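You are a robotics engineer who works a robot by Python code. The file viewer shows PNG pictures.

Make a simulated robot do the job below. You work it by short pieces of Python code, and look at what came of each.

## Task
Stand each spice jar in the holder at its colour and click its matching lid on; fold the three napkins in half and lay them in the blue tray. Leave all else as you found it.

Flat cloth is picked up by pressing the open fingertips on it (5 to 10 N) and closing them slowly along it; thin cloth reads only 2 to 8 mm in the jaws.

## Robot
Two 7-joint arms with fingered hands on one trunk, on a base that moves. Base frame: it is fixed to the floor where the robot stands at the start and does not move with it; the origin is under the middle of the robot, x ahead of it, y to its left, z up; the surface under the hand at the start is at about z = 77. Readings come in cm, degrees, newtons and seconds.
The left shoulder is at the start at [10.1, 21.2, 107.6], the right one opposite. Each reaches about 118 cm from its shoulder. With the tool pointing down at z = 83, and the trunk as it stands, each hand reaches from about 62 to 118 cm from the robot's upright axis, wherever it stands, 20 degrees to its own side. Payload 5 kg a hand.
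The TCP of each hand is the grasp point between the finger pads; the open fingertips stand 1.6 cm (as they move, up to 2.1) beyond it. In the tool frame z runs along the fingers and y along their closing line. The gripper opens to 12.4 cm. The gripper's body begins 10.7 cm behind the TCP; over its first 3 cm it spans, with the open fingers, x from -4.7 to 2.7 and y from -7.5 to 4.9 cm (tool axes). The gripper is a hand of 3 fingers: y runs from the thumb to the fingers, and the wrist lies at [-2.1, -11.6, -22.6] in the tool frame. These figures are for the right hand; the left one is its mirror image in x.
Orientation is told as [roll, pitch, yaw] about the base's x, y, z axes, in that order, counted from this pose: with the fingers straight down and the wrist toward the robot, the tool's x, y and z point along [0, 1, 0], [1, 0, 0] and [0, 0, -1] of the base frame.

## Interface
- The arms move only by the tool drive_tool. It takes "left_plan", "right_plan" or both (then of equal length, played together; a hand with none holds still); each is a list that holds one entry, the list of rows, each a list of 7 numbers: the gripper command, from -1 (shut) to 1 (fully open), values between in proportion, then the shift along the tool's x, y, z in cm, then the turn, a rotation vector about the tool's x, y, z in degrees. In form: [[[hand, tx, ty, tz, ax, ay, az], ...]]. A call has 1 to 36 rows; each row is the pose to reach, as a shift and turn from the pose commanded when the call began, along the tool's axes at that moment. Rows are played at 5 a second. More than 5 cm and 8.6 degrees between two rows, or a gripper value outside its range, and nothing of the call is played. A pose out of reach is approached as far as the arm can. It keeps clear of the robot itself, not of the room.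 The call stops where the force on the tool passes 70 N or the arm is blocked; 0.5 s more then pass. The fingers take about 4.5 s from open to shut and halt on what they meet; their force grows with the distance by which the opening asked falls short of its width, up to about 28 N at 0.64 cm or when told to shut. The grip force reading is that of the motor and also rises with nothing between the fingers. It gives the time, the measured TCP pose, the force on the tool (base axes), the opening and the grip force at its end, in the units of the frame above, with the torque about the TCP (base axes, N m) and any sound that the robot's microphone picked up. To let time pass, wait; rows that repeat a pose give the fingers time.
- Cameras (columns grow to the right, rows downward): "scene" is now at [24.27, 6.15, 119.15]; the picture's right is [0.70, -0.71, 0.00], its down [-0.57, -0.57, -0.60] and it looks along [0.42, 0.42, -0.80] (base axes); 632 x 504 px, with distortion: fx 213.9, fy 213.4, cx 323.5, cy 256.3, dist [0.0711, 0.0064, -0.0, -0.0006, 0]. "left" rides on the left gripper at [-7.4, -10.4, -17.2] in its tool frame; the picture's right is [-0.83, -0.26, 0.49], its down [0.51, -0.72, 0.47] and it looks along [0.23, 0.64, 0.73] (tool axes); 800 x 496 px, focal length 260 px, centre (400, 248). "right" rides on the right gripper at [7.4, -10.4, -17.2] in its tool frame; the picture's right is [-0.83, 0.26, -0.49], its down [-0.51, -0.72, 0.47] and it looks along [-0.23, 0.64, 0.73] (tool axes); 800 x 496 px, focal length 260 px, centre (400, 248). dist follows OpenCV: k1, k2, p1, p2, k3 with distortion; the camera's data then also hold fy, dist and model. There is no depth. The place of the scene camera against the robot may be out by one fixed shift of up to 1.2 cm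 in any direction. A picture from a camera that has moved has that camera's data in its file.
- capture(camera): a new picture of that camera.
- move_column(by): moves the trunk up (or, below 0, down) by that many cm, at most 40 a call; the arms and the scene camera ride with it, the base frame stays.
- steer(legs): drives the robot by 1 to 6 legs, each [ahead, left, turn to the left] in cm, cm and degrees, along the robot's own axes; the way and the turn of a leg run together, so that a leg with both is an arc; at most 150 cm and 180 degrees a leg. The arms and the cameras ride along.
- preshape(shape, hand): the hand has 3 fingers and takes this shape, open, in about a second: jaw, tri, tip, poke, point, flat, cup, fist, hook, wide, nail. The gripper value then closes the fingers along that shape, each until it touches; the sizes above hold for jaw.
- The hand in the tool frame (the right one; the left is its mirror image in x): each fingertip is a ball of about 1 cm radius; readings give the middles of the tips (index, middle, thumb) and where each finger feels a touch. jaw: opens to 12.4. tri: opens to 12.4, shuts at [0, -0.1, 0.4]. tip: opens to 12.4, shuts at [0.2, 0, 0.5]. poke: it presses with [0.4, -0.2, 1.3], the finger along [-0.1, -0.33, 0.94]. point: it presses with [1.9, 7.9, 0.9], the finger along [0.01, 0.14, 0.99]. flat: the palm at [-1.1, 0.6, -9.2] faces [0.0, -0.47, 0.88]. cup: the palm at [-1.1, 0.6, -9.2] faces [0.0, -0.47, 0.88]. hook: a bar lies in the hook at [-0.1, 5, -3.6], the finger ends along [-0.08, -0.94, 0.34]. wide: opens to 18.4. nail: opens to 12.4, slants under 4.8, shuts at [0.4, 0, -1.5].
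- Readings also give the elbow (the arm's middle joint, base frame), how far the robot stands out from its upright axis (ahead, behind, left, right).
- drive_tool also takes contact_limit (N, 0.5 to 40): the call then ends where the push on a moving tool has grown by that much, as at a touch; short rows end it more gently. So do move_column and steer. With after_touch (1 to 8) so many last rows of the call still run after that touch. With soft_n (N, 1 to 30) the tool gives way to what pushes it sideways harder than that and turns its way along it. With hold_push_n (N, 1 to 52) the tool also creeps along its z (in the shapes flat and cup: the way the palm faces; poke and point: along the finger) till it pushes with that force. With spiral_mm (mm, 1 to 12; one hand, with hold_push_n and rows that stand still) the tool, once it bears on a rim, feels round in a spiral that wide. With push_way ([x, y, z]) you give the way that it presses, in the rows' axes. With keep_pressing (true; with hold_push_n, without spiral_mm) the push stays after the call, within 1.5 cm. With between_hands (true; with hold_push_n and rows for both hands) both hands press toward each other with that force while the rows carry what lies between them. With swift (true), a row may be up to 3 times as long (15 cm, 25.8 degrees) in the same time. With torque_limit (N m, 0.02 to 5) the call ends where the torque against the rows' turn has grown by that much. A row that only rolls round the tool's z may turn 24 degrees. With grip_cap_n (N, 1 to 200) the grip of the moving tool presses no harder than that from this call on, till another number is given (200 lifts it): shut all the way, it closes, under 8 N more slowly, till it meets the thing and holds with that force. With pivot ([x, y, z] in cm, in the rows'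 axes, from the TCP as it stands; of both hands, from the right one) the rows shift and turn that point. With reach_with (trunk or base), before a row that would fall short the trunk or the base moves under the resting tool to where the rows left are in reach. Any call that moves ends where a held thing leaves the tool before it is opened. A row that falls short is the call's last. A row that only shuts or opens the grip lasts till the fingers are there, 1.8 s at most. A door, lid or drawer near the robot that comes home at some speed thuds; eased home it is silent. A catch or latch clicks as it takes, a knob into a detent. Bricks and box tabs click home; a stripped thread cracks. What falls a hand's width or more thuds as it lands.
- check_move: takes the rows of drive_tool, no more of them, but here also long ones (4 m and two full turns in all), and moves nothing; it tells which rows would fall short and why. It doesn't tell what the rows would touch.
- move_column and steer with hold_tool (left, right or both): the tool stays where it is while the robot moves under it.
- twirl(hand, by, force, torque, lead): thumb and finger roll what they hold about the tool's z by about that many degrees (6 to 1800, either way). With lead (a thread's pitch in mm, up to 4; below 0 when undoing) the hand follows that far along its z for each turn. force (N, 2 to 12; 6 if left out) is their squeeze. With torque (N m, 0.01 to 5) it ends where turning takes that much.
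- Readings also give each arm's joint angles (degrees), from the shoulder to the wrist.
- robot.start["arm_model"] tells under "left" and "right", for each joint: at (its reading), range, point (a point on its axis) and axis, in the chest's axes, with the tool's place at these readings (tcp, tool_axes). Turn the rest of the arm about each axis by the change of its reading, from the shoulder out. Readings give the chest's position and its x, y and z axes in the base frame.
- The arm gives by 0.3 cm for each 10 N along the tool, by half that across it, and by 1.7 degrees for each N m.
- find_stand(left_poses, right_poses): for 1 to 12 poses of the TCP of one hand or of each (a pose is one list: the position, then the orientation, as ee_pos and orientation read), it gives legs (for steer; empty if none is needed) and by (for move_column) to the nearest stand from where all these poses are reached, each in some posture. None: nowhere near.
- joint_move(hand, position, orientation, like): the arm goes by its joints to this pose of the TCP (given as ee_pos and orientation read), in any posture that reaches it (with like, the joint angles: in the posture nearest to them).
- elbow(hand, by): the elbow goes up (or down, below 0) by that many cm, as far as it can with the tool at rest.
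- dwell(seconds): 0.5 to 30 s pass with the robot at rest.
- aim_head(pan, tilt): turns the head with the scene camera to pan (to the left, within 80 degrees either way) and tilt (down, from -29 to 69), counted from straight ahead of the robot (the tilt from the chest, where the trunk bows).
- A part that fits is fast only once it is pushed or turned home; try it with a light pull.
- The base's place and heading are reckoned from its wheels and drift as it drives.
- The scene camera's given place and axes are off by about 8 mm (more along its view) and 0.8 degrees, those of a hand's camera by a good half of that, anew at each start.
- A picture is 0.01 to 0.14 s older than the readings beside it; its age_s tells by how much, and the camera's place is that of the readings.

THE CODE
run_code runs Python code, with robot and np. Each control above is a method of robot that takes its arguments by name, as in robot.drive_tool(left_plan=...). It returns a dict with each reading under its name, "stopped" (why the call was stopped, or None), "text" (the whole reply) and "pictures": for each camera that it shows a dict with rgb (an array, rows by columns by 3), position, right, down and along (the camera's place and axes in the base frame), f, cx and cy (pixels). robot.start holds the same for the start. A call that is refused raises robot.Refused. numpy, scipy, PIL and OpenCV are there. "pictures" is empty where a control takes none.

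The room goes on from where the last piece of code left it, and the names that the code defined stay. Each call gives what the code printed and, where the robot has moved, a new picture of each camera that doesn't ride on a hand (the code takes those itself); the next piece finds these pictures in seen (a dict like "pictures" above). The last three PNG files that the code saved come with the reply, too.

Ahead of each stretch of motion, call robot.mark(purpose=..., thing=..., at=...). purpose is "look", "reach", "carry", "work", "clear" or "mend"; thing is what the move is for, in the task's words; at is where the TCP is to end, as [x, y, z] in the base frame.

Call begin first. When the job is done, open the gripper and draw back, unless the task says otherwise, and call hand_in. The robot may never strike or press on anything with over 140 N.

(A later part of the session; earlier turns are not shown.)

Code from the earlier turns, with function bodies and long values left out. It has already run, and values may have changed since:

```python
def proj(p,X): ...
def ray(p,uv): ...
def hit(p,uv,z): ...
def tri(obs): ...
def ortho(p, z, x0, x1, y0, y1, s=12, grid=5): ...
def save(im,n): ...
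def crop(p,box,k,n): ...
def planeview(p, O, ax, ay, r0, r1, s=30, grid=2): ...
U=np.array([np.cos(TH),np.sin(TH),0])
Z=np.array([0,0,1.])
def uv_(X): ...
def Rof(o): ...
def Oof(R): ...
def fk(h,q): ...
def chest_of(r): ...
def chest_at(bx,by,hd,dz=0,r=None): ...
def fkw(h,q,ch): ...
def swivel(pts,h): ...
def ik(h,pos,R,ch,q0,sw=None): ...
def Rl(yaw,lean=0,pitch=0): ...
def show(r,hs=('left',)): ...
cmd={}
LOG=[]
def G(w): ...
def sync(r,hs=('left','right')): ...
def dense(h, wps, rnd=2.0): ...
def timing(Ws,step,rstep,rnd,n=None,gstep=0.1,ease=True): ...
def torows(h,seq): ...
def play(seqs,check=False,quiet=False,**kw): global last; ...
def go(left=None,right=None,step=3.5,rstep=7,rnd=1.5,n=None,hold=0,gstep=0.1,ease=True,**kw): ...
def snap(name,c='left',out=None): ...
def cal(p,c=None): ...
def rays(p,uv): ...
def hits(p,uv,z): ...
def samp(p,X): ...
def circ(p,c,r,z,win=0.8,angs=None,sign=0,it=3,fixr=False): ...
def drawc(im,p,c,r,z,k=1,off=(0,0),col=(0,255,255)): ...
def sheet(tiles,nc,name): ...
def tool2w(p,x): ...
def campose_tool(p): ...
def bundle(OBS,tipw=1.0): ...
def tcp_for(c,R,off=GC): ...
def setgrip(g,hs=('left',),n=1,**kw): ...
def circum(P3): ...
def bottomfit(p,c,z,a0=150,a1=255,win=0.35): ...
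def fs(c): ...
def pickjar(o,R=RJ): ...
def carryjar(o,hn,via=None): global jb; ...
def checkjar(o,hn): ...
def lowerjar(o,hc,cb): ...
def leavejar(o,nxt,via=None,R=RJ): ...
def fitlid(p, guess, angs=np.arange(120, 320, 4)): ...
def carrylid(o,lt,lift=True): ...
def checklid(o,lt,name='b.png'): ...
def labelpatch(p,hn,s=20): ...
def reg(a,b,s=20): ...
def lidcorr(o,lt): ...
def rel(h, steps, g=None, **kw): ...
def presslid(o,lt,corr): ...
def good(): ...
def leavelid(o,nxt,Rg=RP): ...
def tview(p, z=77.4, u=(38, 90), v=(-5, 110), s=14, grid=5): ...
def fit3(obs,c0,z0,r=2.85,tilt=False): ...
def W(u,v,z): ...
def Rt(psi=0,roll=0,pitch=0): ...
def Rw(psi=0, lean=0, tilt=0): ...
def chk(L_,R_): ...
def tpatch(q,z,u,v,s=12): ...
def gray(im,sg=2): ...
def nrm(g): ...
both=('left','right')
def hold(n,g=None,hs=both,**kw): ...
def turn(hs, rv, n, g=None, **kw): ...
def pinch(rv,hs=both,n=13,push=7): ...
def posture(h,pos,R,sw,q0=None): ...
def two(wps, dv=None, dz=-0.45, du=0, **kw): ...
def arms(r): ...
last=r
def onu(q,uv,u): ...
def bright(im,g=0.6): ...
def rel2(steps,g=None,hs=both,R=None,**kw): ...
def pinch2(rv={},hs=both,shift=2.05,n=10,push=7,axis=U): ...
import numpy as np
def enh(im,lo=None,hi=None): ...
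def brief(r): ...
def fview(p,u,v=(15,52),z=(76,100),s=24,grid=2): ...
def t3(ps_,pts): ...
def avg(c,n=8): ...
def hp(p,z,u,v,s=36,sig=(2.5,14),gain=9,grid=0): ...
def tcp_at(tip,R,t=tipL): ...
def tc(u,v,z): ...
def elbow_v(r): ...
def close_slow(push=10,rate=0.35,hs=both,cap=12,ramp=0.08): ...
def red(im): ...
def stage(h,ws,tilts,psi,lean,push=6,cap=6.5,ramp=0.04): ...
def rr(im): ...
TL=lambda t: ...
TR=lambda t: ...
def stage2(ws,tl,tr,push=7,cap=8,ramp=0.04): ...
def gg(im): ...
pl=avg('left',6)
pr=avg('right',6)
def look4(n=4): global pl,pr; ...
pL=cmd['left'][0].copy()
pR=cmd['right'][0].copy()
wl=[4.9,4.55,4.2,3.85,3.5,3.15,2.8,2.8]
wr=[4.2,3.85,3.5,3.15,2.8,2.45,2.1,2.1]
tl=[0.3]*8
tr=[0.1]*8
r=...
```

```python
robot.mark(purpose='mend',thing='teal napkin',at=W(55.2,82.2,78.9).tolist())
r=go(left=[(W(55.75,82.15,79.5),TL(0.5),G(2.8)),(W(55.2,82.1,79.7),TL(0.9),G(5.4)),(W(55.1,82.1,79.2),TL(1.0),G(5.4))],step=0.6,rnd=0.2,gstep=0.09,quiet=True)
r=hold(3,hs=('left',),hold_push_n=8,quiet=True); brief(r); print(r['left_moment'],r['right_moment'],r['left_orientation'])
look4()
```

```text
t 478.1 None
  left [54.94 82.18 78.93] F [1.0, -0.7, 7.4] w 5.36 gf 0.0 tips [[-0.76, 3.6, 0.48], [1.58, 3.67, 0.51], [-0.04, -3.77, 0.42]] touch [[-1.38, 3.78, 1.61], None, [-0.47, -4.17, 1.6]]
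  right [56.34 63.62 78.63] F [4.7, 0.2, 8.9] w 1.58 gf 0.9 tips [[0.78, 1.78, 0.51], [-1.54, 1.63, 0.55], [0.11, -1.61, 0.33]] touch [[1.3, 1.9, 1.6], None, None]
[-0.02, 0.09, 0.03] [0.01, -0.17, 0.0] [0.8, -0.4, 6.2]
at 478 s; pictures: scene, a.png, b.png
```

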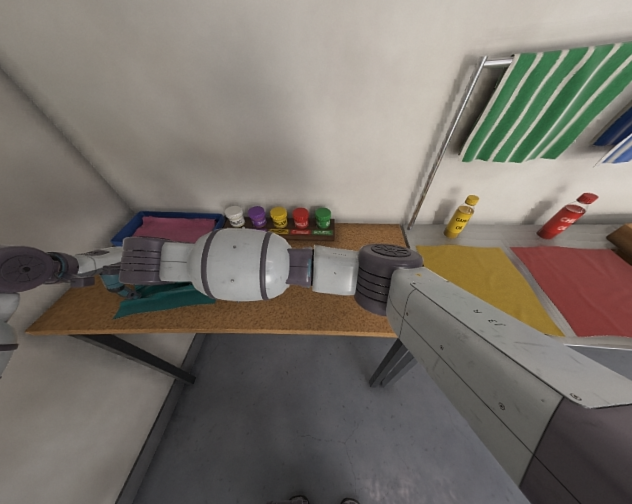

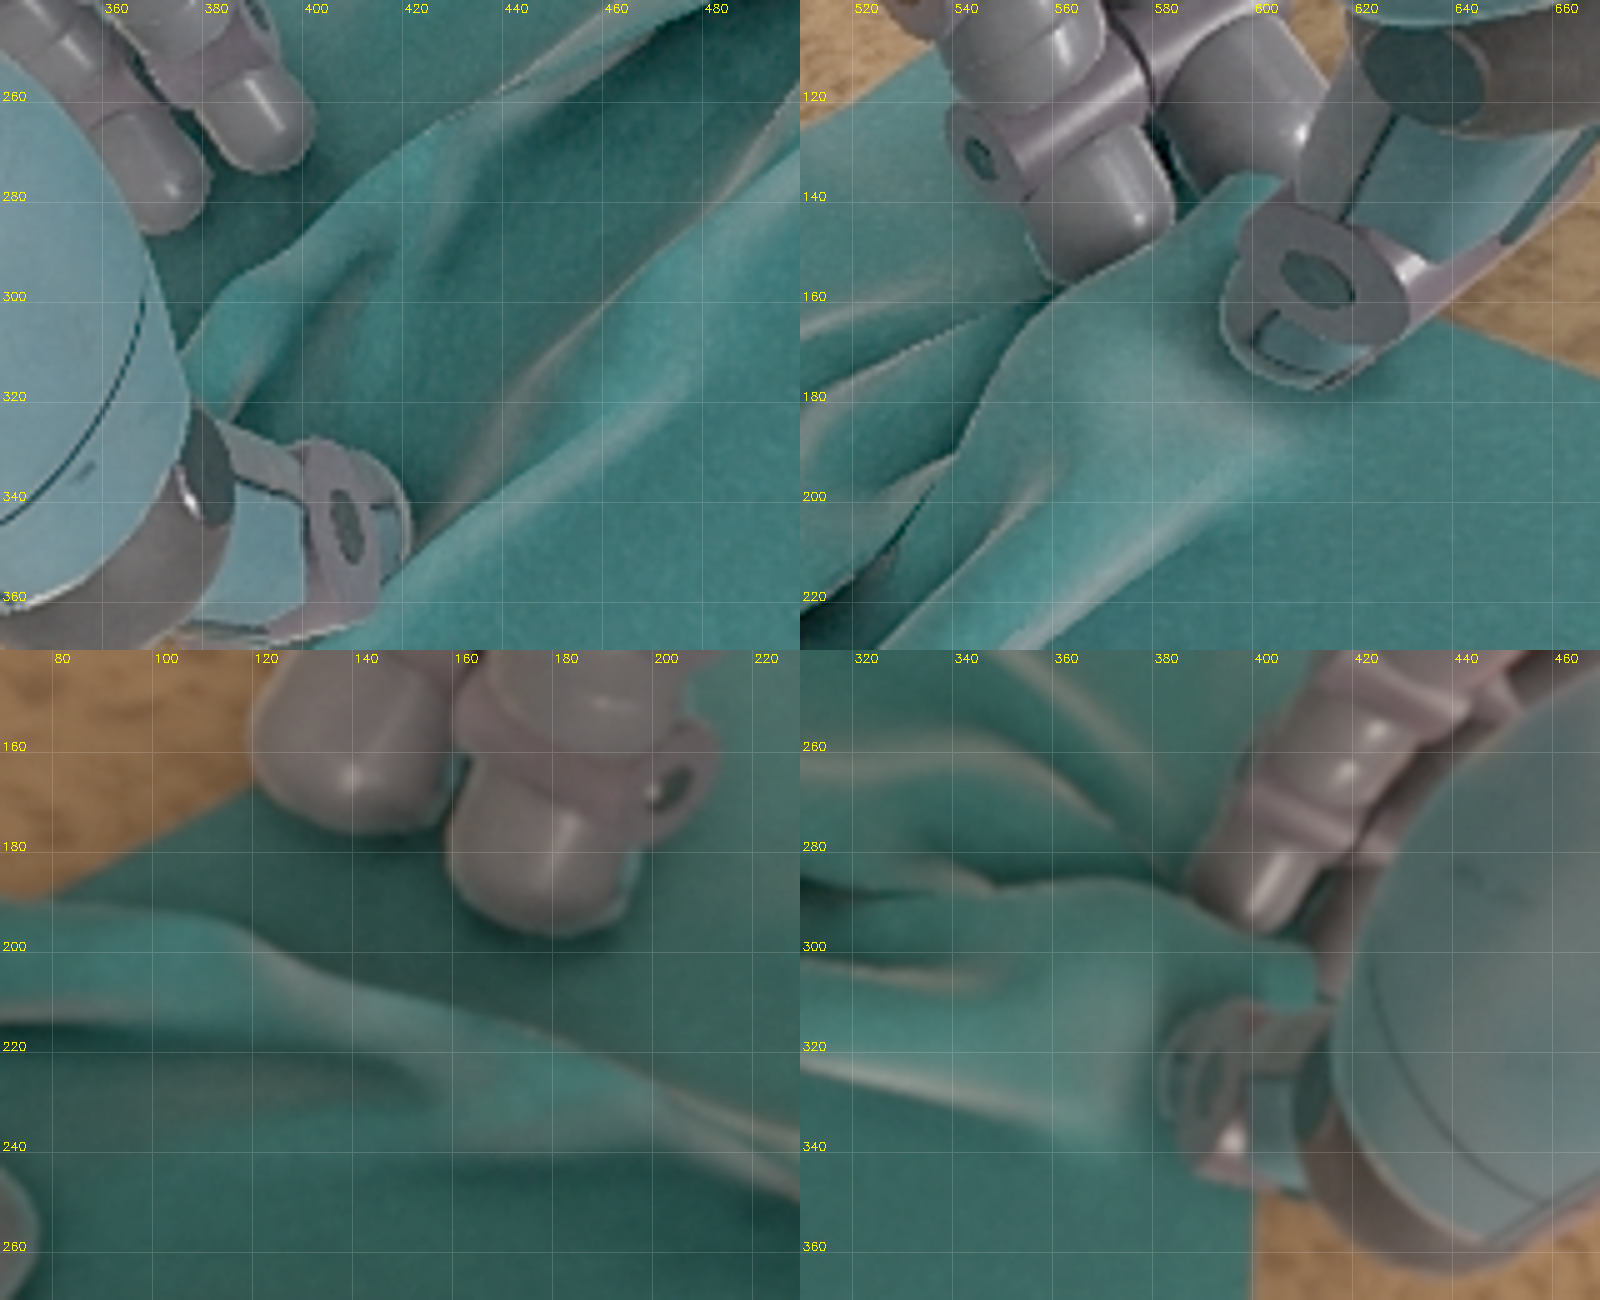

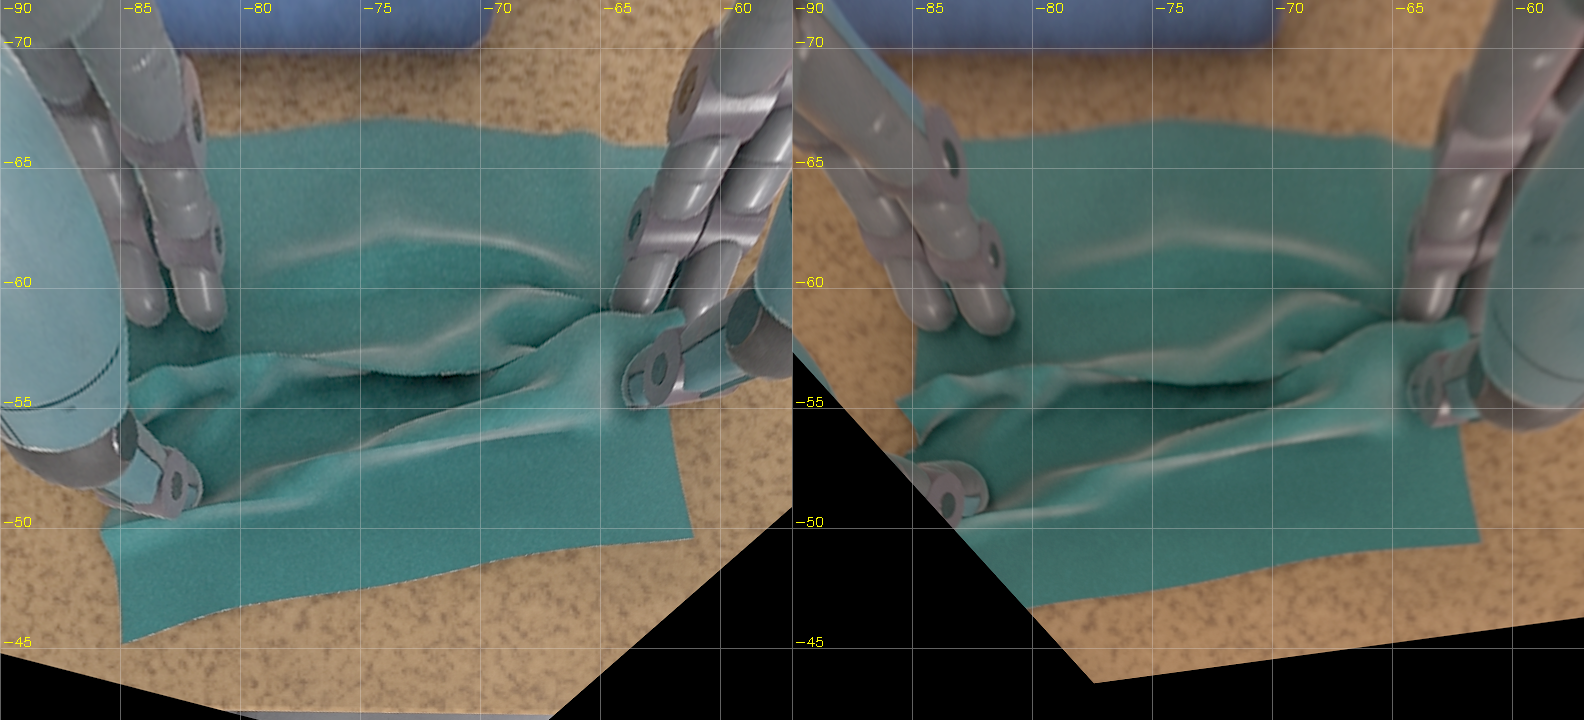

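```python
robot.mark(purpose='work',thing='teal napkin',at=W(55.1,82.2,78.9).tolist())
r=stage('left',[5.05,4.7,4.35,4.0,3.65,3.3,3.3],[1.2]*7,-2.4,0.8,push=7,cap=7.5,ramp=0.04)
look4()
```

```text
479.3 stopped in row 3 (left hand): the held thing left the tool; the commanded pose is now the measured one [54.88 82.32 78.88] [0.8, -0.9, 6.2] F [-0.3, 0.0, 0.4] M [0.02, 0.03, 0.02] w 4.03 7.6 [[-0.75, 2.68, 0.38], [1.65, 2.96, 0.39], [0.03, -2.42, 0.14]] None
at 479 s; pictures: scene, a.png, b.png
```

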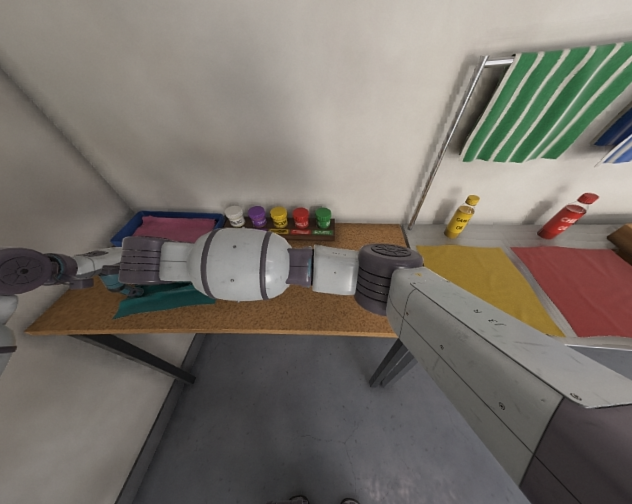

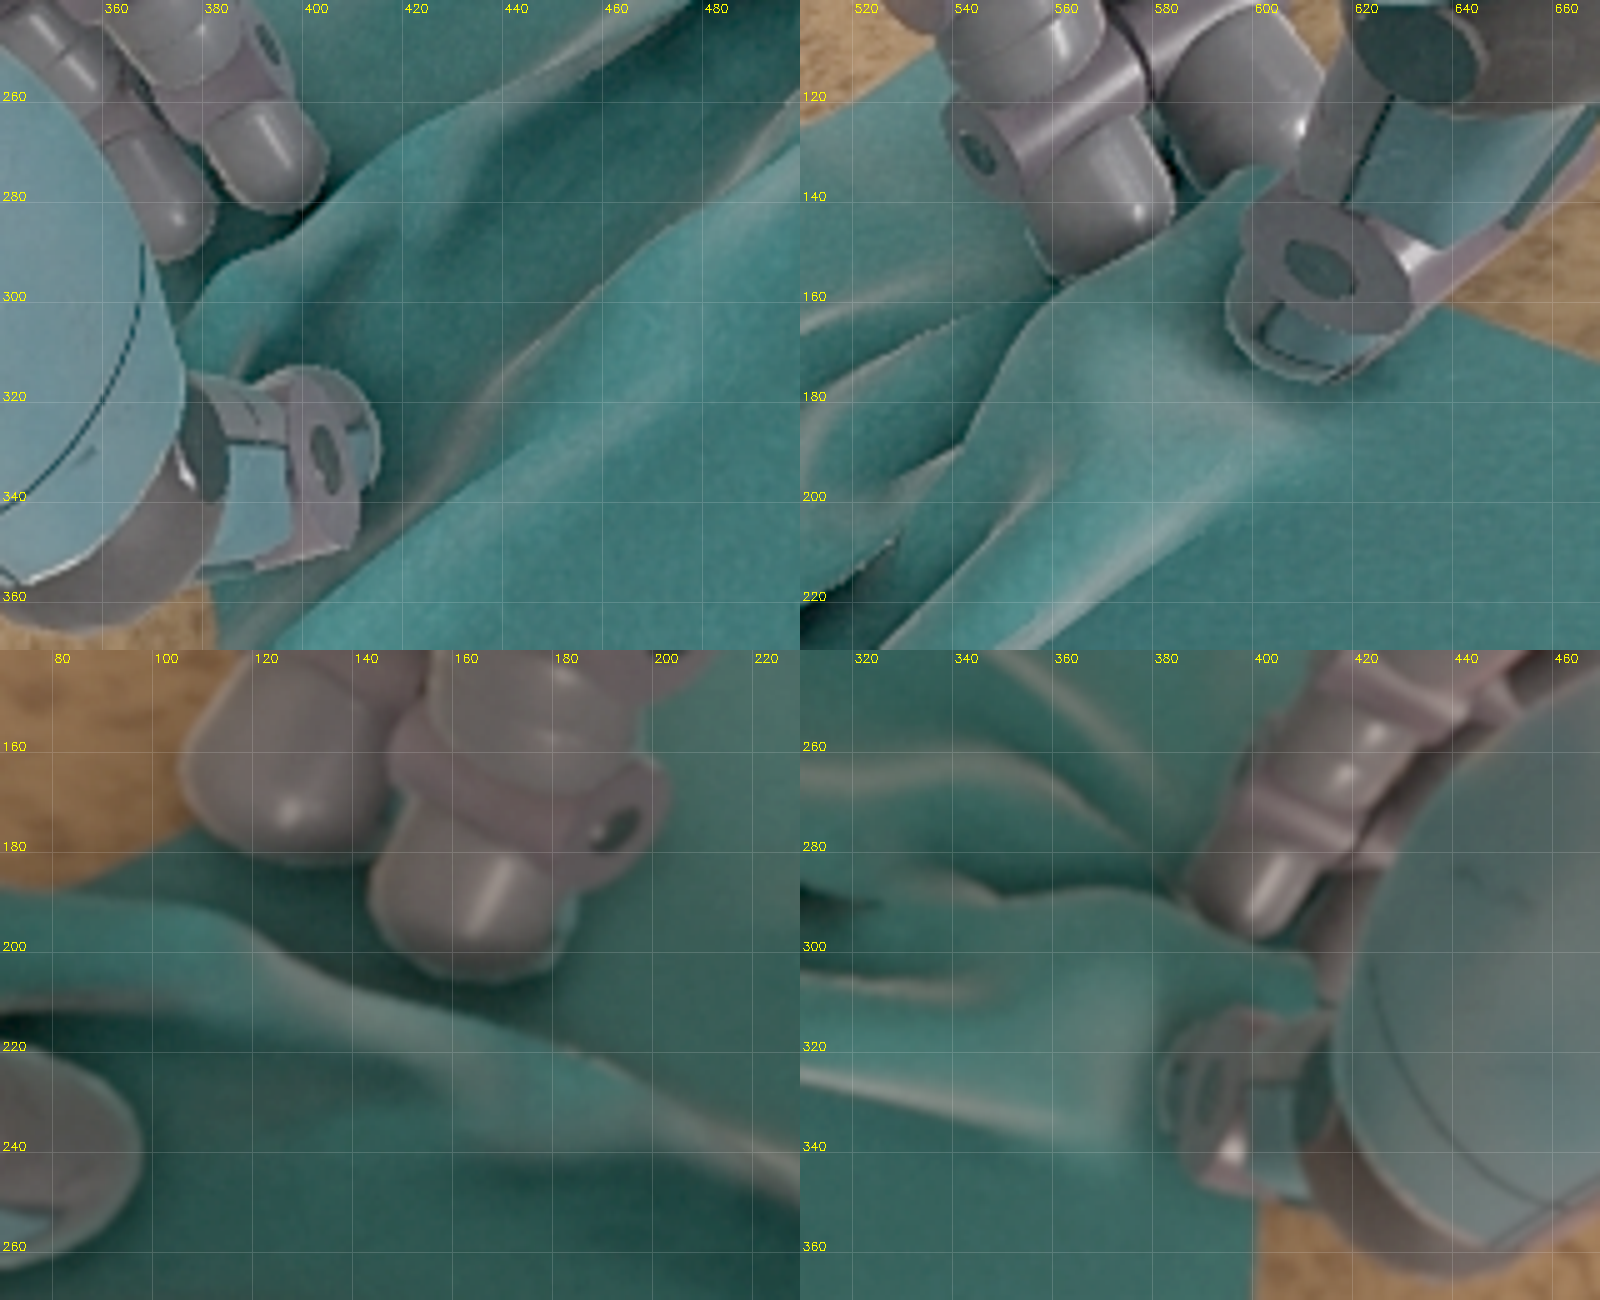

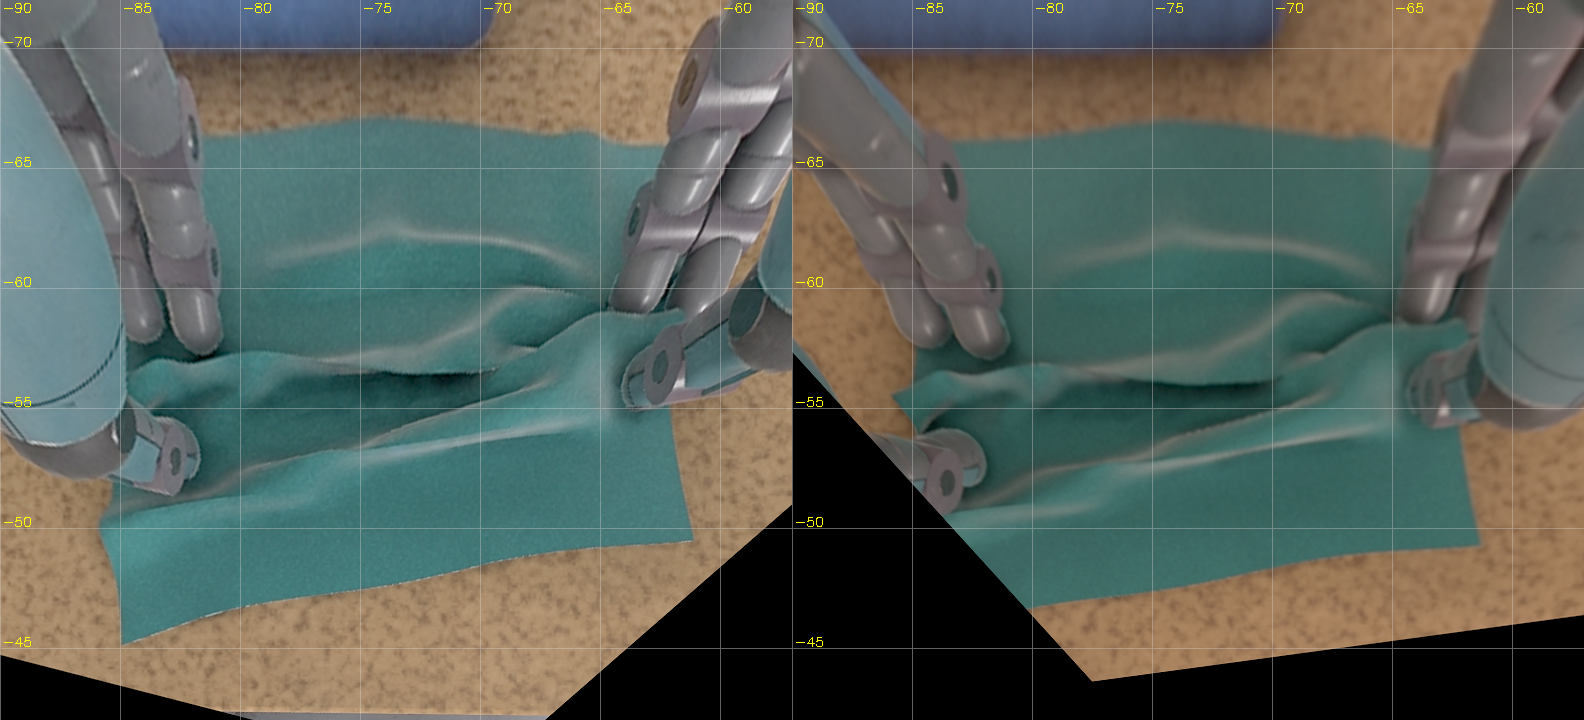

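```python
r=robot.capture(camera='left'); print(r.keys()); print(r['text'][:1500])
print(last['text'][:2500])
```

```text
dict_keys(['stopped', 'text', 'taken', 'pictures'])
taken
clock: 479.3
left_ee_pos: [41.8, 89.67, 78.88]
left_orientation: [0.8, -0.9, 6.2]
left_contact_force: [-0.3, 0.0, 0.4]
left_moment: [0.02, 0.03, 0.02]
left_width: 4.03
left_grasp_force: 7.6
left_shape: jaw
left_fingertips: [[-0.75, 2.68, 0.38], [1.65, 2.96, 0.39], [0.03, -2.42, 0.14]]
left_joint angles: [16.5, 45.3, 20.9, 112.7, 48.3, -70.5, 0.8]
left_elbow: [-12.49, 83.6, 89.53]
right_ee_pos: [46.14, 71.52, 78.67]
right_orientation: [0.1, -0.4, 6.0]
right_contact_force: [1.0, 0.2, 1.4]
right_moment: [-0.03, 0.05, 0.0]
right_width: 1.51
right_grasp_force: 0.5
right_shape: jaw
right_fingertips: [[0.83, 1.69, 0.48], [-1.54, 1.63, 0.55], [0.04, -1.66, 0.26]]
right_touch: [-, -, [0.45, -2.06, 1.67]]
right_joint angles: [89.0, -9.3, -87.8, 86.0, 22.9, -96.6, 91.5]
right_elbow: [40.2, 24.21, 99.39]
left joints allow a turn about the tool's z of: [190.0, -40.0]
trunk travel left (down, up): [-41.8, 14.6]
robot x, y, heading: [-8.94, 27.6, 7.8]
stands out: [68.0, 26.0, 66.0, 29.0]
chest position: [-3.19, 28.32, 123.2]
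chest axes: [[0.8711, 0.1183, -0.4767], [-0.1346, 0.9909, 0.0001], [0.4724, 0.0641, 0.8791]]
head pan, tilt: [2.0, 50.0]
stopped in row 3 (left hand): the held thing left the tool; the commanded pose is now the measured one
at 479 s; pictures: none, as the robot has not moved
```

```python
robot.mark(purpose='work',thing='teal napkin',at=W(55.4,82.2,78.9).tolist())
p=cmd['left'][0].copy()
r=play({'left':[(p-Z*0.05,TL(2.2),G(4.2)),(p-Z*0.1,TL(3.0),G(4.2)),(p-Z*0.1,TL(3.0),G(4.2))]},hold_push_n=6,grip_cap_n=14,quiet=True)
brief(r); print(r['left_moment'],r['left_orientation'])
p=cmd['left'][0].copy()
ws=[3.85,3.5,3.15,2.8,2.45,2.45]
r=play({'left':[(p-Z*0.04*(i+1)+U*0.14*min(i+1,5),TL(3.0+0.15*i),G(w_)) for i,w_ in enumerate(ws)]},hold_push_n=6,grip_cap_n=14,quiet=True)
brief(r); print(r['left_moment'],r['left_orientation'])
look4()
```

```text
t 480.4 None
  left [54.99 82.2  79.11] F [3.6, 0.7, 9.5] w 4.1 gf 0.0 tips [[-0.81, 3.13, 0.44], [1.59, 3.17, 0.48], [-0.03, -2.91, 0.42]] touch [None, None, [-0.49, -3.4, 1.52]]
  right [56.38 63.68 78.66] F [1.0, 0.6, 1.5] w 1.58 gf 0.7 tips [[0.83, 1.69, 0.48], [-1.54, 1.63, 0.55], [0.04, -1.66, 0.26]] touch None
[-0.02, 0.27, 0.02] [1.0, -2.8, 6.2]
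t 482.1 None
  left [55.56 82.26 78.75] F [-0.5, -0.3, 4.4] w 1.98 gf 4.0 tips [[-0.67, 1.5, 0.25], [1.54, 1.82, 0.29], [-0.14, -0.87, 0.0]] touch [None, None, [-0.66, -1.07, 1.49]]
  right [56.38 63.67 78.67] F [0.5, 0.2, 1.6] w 1.58 gf 0.4 tips [[0.83, 1.69, 0.48], [-1.54, 1.63, 0.55], [0.04, -1.66, 0.26]] touch [None, None, [0.38, -2.1, 1.61]]
[0.02, 0.08, 0.03] [1.1, -3.8, 6.2]
at 483 s; pictures: scene, a.png, b.png
```

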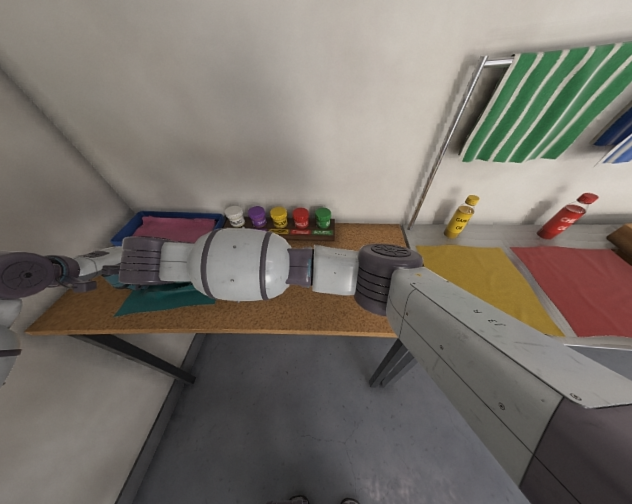

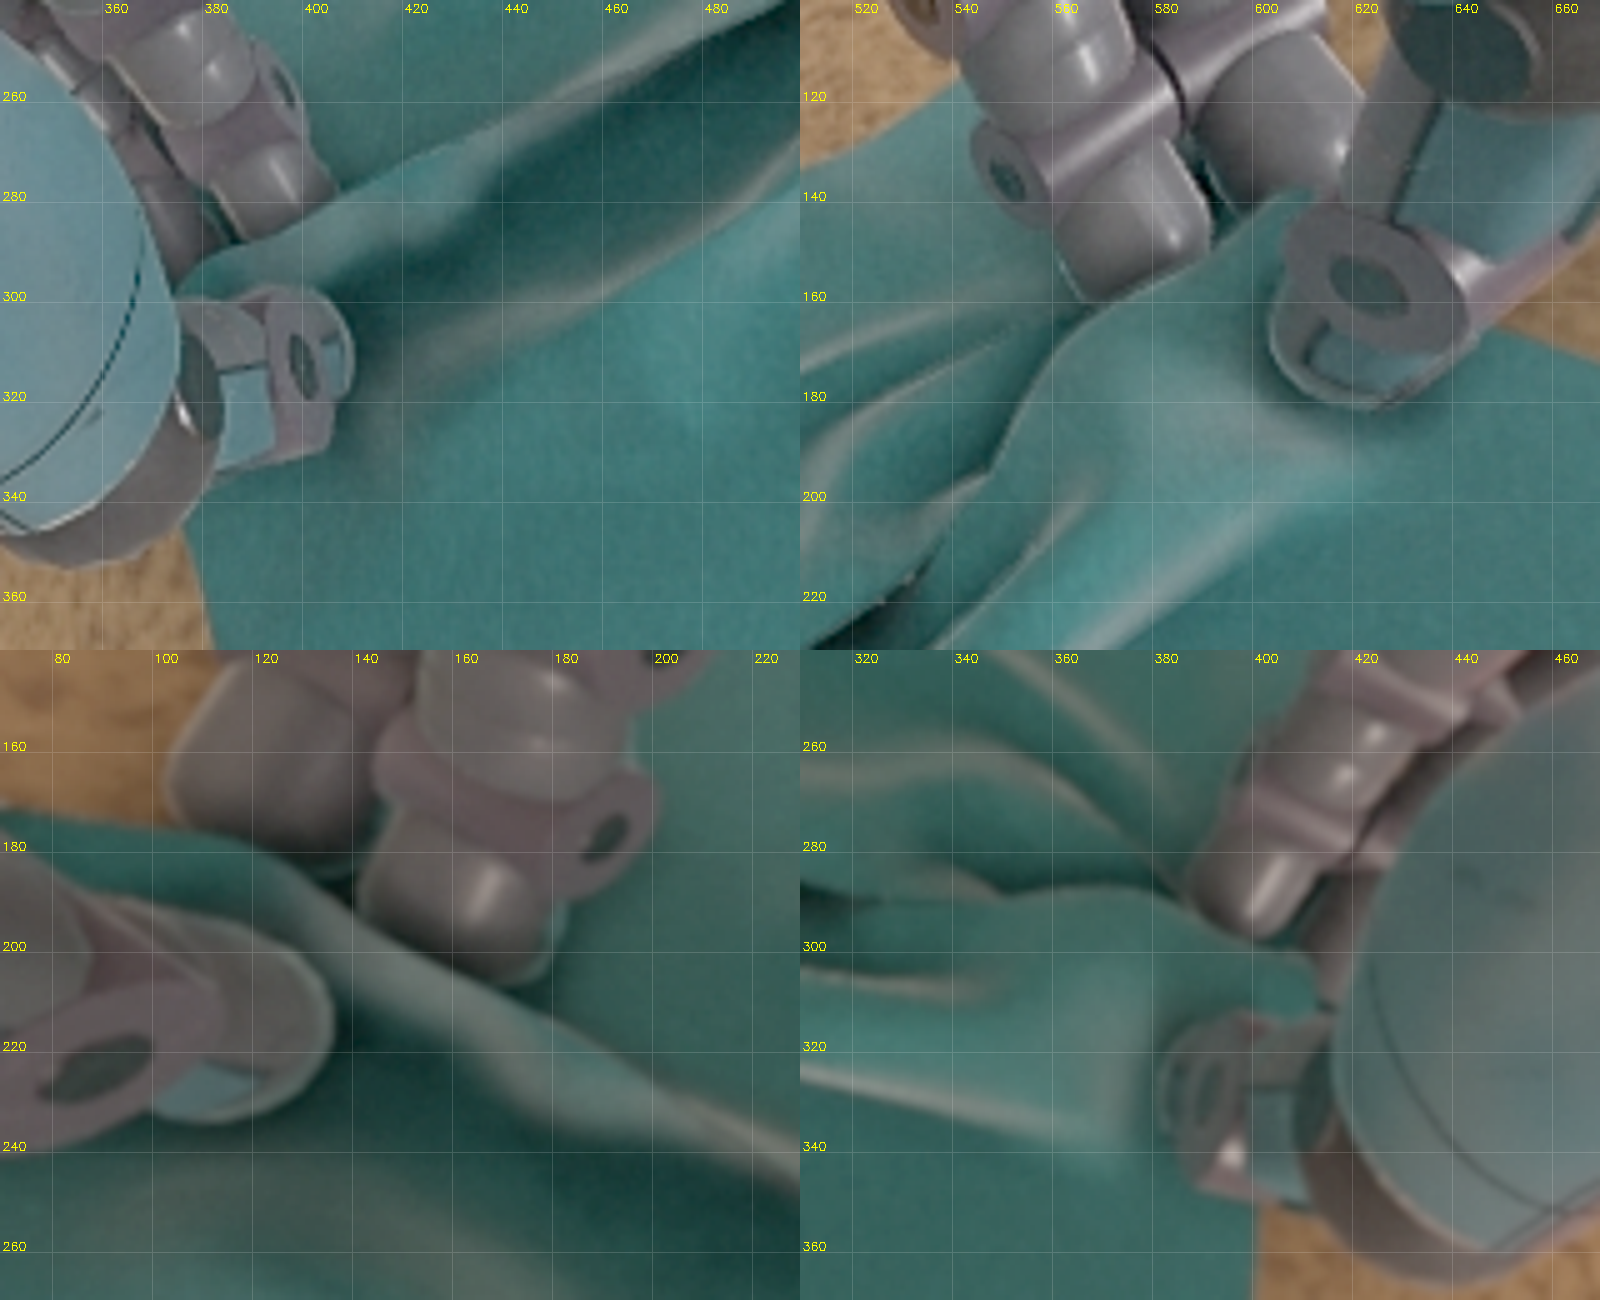

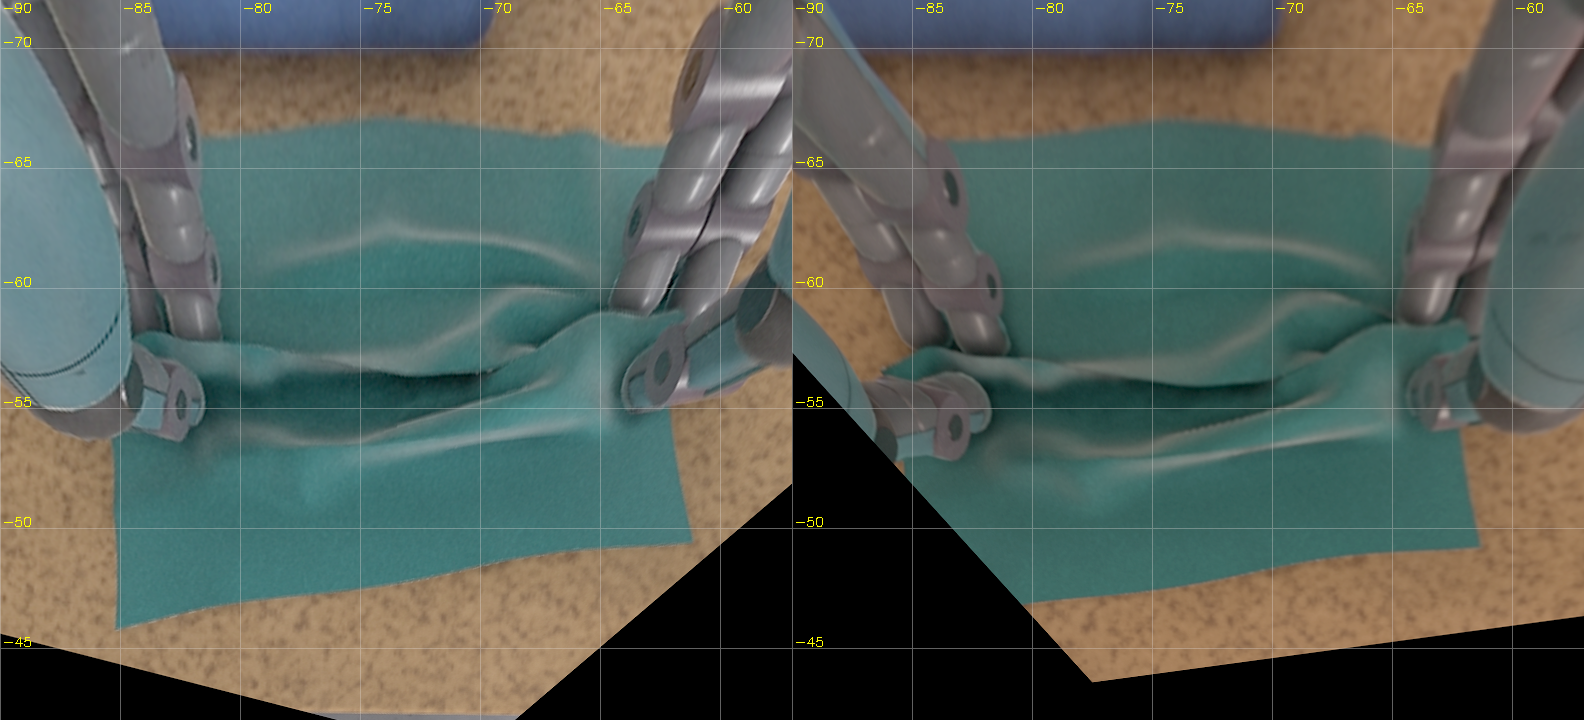

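```python
robot.mark(purpose='work',thing='teal napkin',at=W(55.6,82.2,78.8).tolist())
pL=cmd['left'][0].copy(); pR=cmd['right'][0].copy()
wl=[2.0,1.6,1.2,0.8,0.4,0,0,0]; wr=[1.6,1.6,1.2,0.8,0.4,0,0,0]
sr=[0,0,0.1,0.2,0.3,0.4,0.45,0.45]
r=play({'left':[(pL-Z*0.02*(i+1),TL(3.5),G(x)) for i,x in enumerate(wl)],
        'right':[(pR-Z*(0.08+0.03*i)-U*s,TR(min(0.5+0.3*i,1.6)),G(x)) for i,(x,s) in enumerate(zip(wr,sr))]},hold_push_n=6,grip_cap_n=12,quiet=True)
brief(r); print(r['left_moment'],r['right_moment'])
look4()
```

```text
t 484.6 None
  left [55.45 82.2  78.83] F [-3.4, -0.6, 6.4] w 0.86 gf 12.3 tips [[-0.89, 1.13, 0.4], [1.48, 1.2, 0.38], [-0.14, -0.67, 0.12]] touch [None, None, [-0.53, -1.11, 1.42]]
  right [55.9  63.68 78.52] F [-0.6, 0.2, 7.2] w 0.9 gf 11.8 tips [[0.95, 1.07, 0.31], [-1.51, 1.06, 0.36], [0.05, -0.8, 0.04]] touch [None, None, [0.47, -1.07, 1.34]]
[-0.01, 0.12, 0.01] [0.03, 0.04, -0.01]
at 485 s; pictures: scene, a.png, b.png
```

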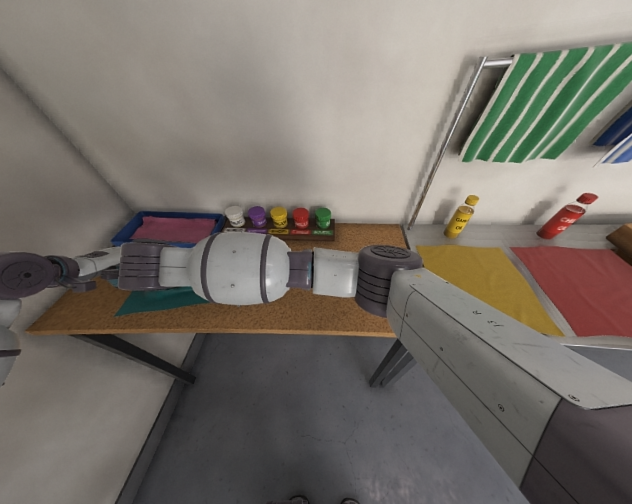

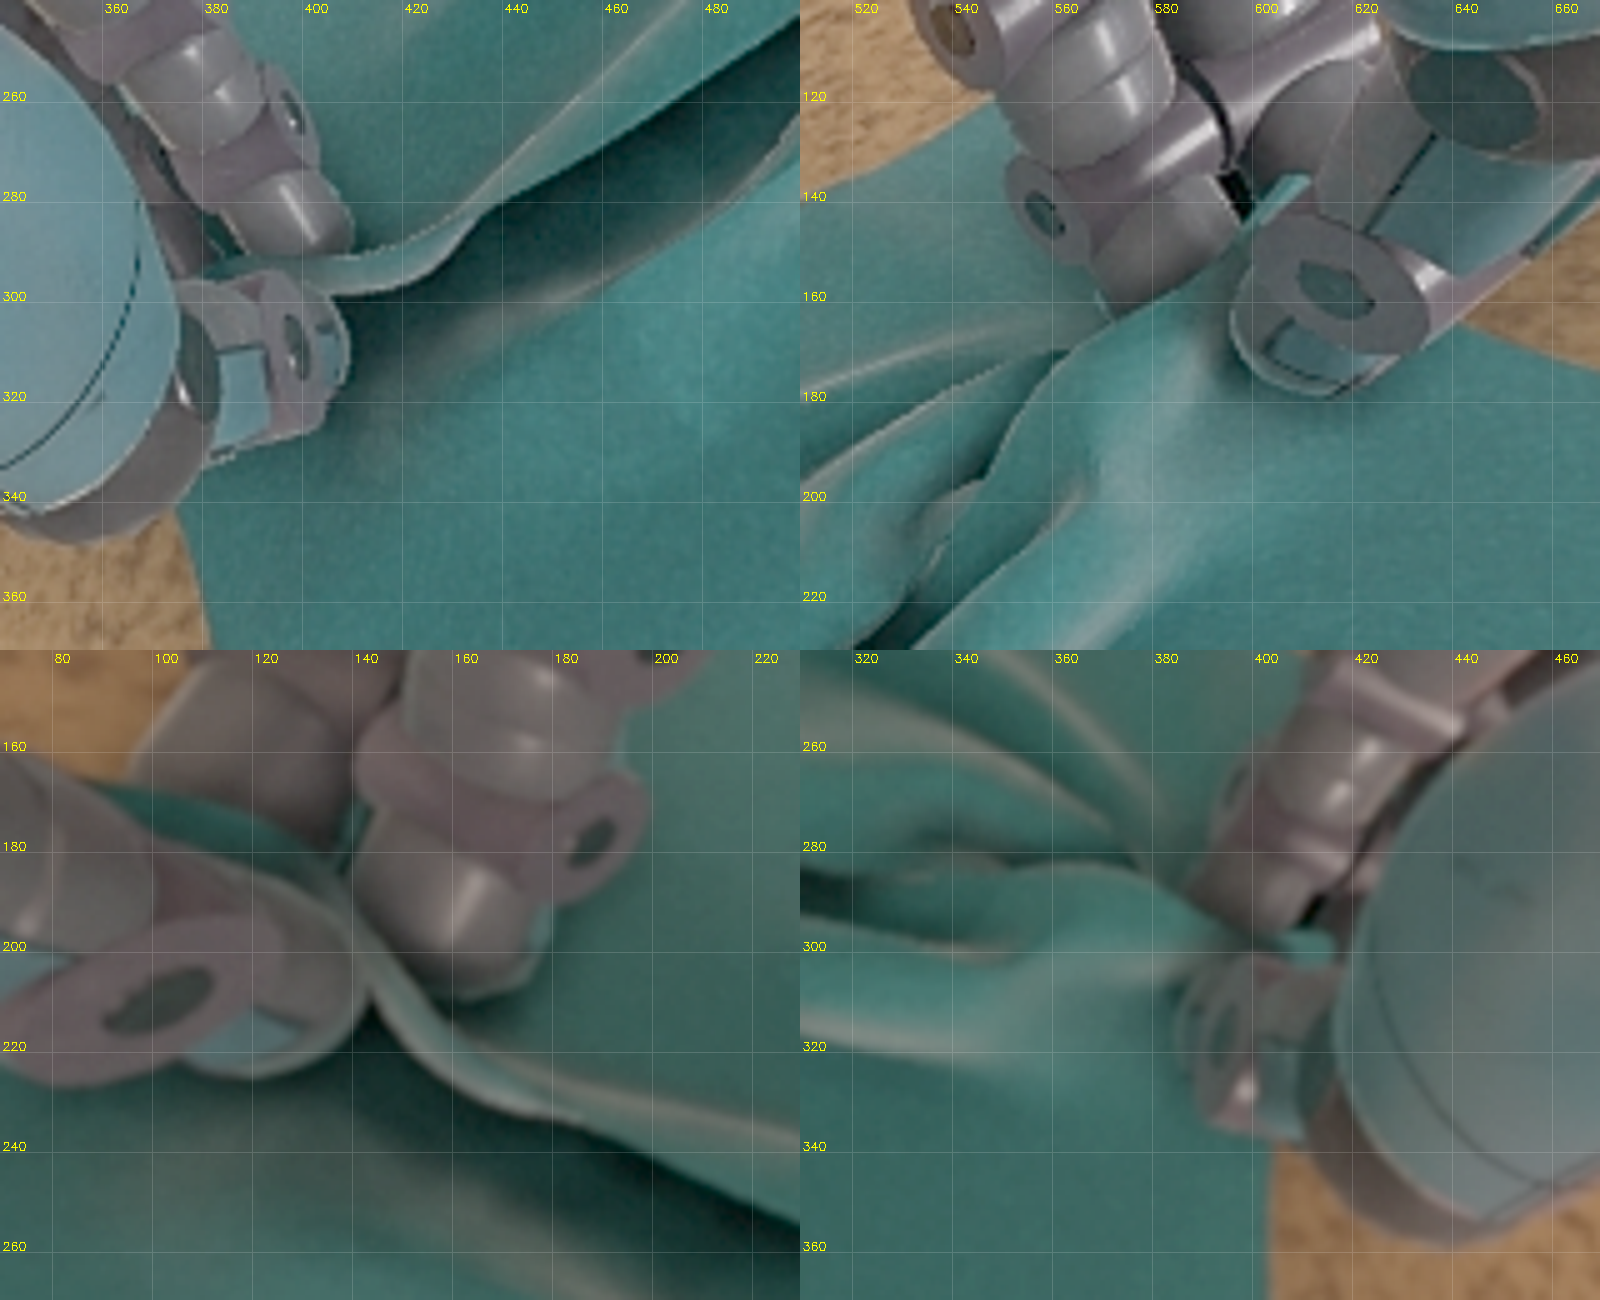

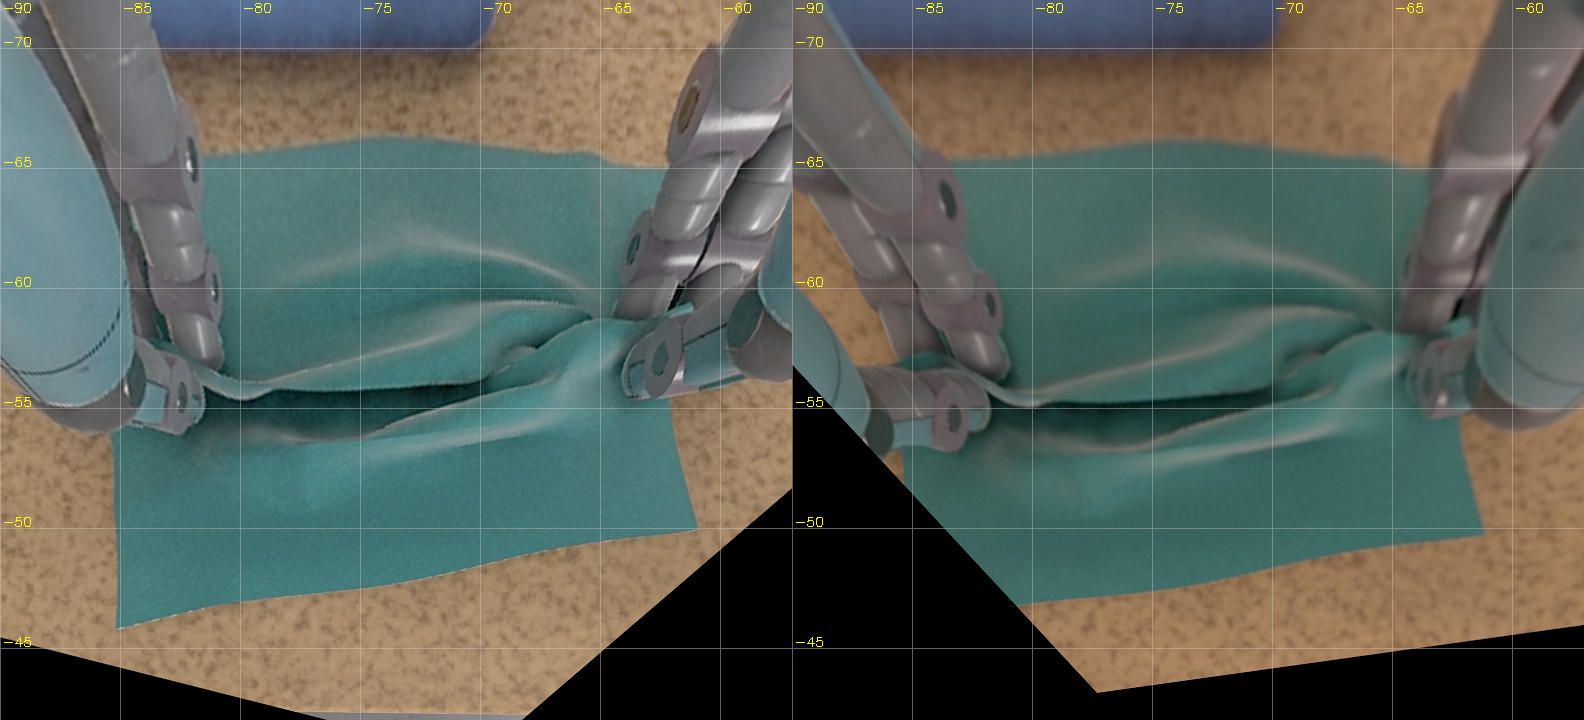

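```python
r=hold(2,g=-1,grip_cap_n=17,quiet=True); brief(r)
robot.mark(purpose='carry',thing='teal napkin',at=W(56.3,82.3,92.8).tolist())
r=go(left=[(W(55.6,82.2,82),TL(3.5)),(W(56.3,82.3,92.8),Rw(0,2,8))],right=[(W(55.8,63.7,81.6),TR(2)),(W(56.3,63.7,92.35),Rw(0,2,8))],step=1.1,rnd=1.0,quiet=True)
brief(r)
pl=avg('left',4); pr=avg('right',4)
save(bright(np.vstack([pl['rgb'],pr['rgb']])),'a.png')
```

```text
t 485.5 None
  left [55.44 82.19 78.85] F [-3.3, -1.2, 6.4] w 0.58 gf 17.5 tips [[-0.83, 1.16, 0.36], [1.64, 0.93, 0.23], [-0.01, -0.68, 0.28]] touch [None, None, [-0.53, -0.97, 1.45]]
  right [55.91 63.7  78.56] F [-0.4, 0.4, 8.0] w 0.58 gf 17.4 tips [[0.84, 1.17, 0.37], [-1.66, 0.86, 0.31], [0.1, -0.9, 0.14]] touch [None, None, [0.48, -1.02, 1.49]]
t 489.6 None
  left [56.45 82.37 92.59] F [-0.2, -0.4, 0.2] w 0.25 gf 16.8 tips [[-0.88, 1.12, 0.5], [1.55, 0.82, 0.29], [-0.04, -0.57, 0.19]] touch None
  right [56.35 63.78 91.95] F [0.4, 0.1, -0.9] w 0.47 gf 16.9 tips [[0.84, 1.17, 0.37], [-1.51, 0.74, 0.28], [0.1, -0.9, 0.14]] touch None
at 490 s; pictures: scene, a.png
```

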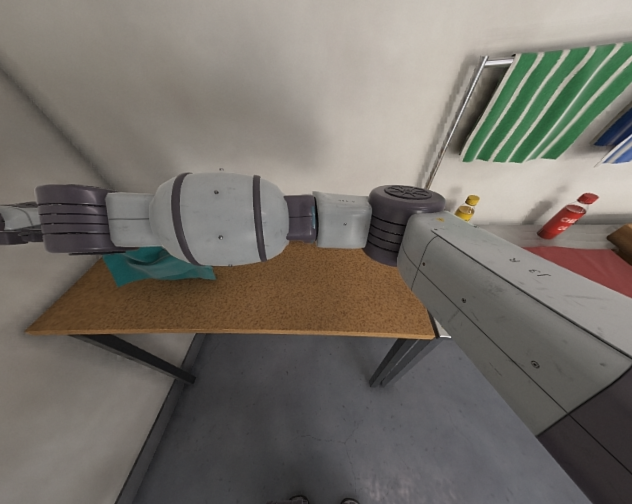

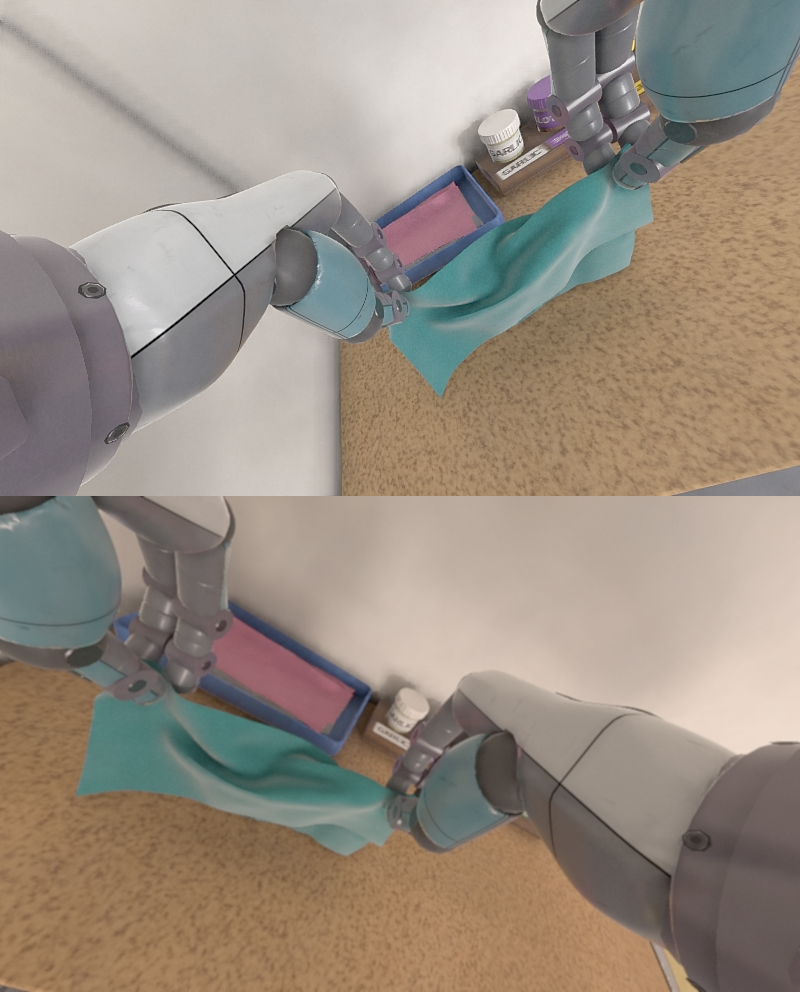

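```python
ps=avg('scene',6)
pl2=dict(pl); pl2['rgb']=bright(pl['rgb']); pr2=dict(pr); pr2['rgb']=bright(pr['rgb']); ps2=dict(ps); ps2['rgb']=bright(ps['rgb'])
crop(pl2,(370,130,680,410),4,'a.png'); crop(pr2,(60,150,420,380),4,'b.png'); crop(ps2,(90,230,230,300),10,'c.png')
for p in (pl,pr,ps): print(uv_(np.array(cal(p)['position'])))
```

```text
[ 43.75  74.27 107.95]
[ 44.5   71.03 108.34]
[ 19.58  29.56 134.14]
at 490 s; pictures: a.png, b.png, c.png
```

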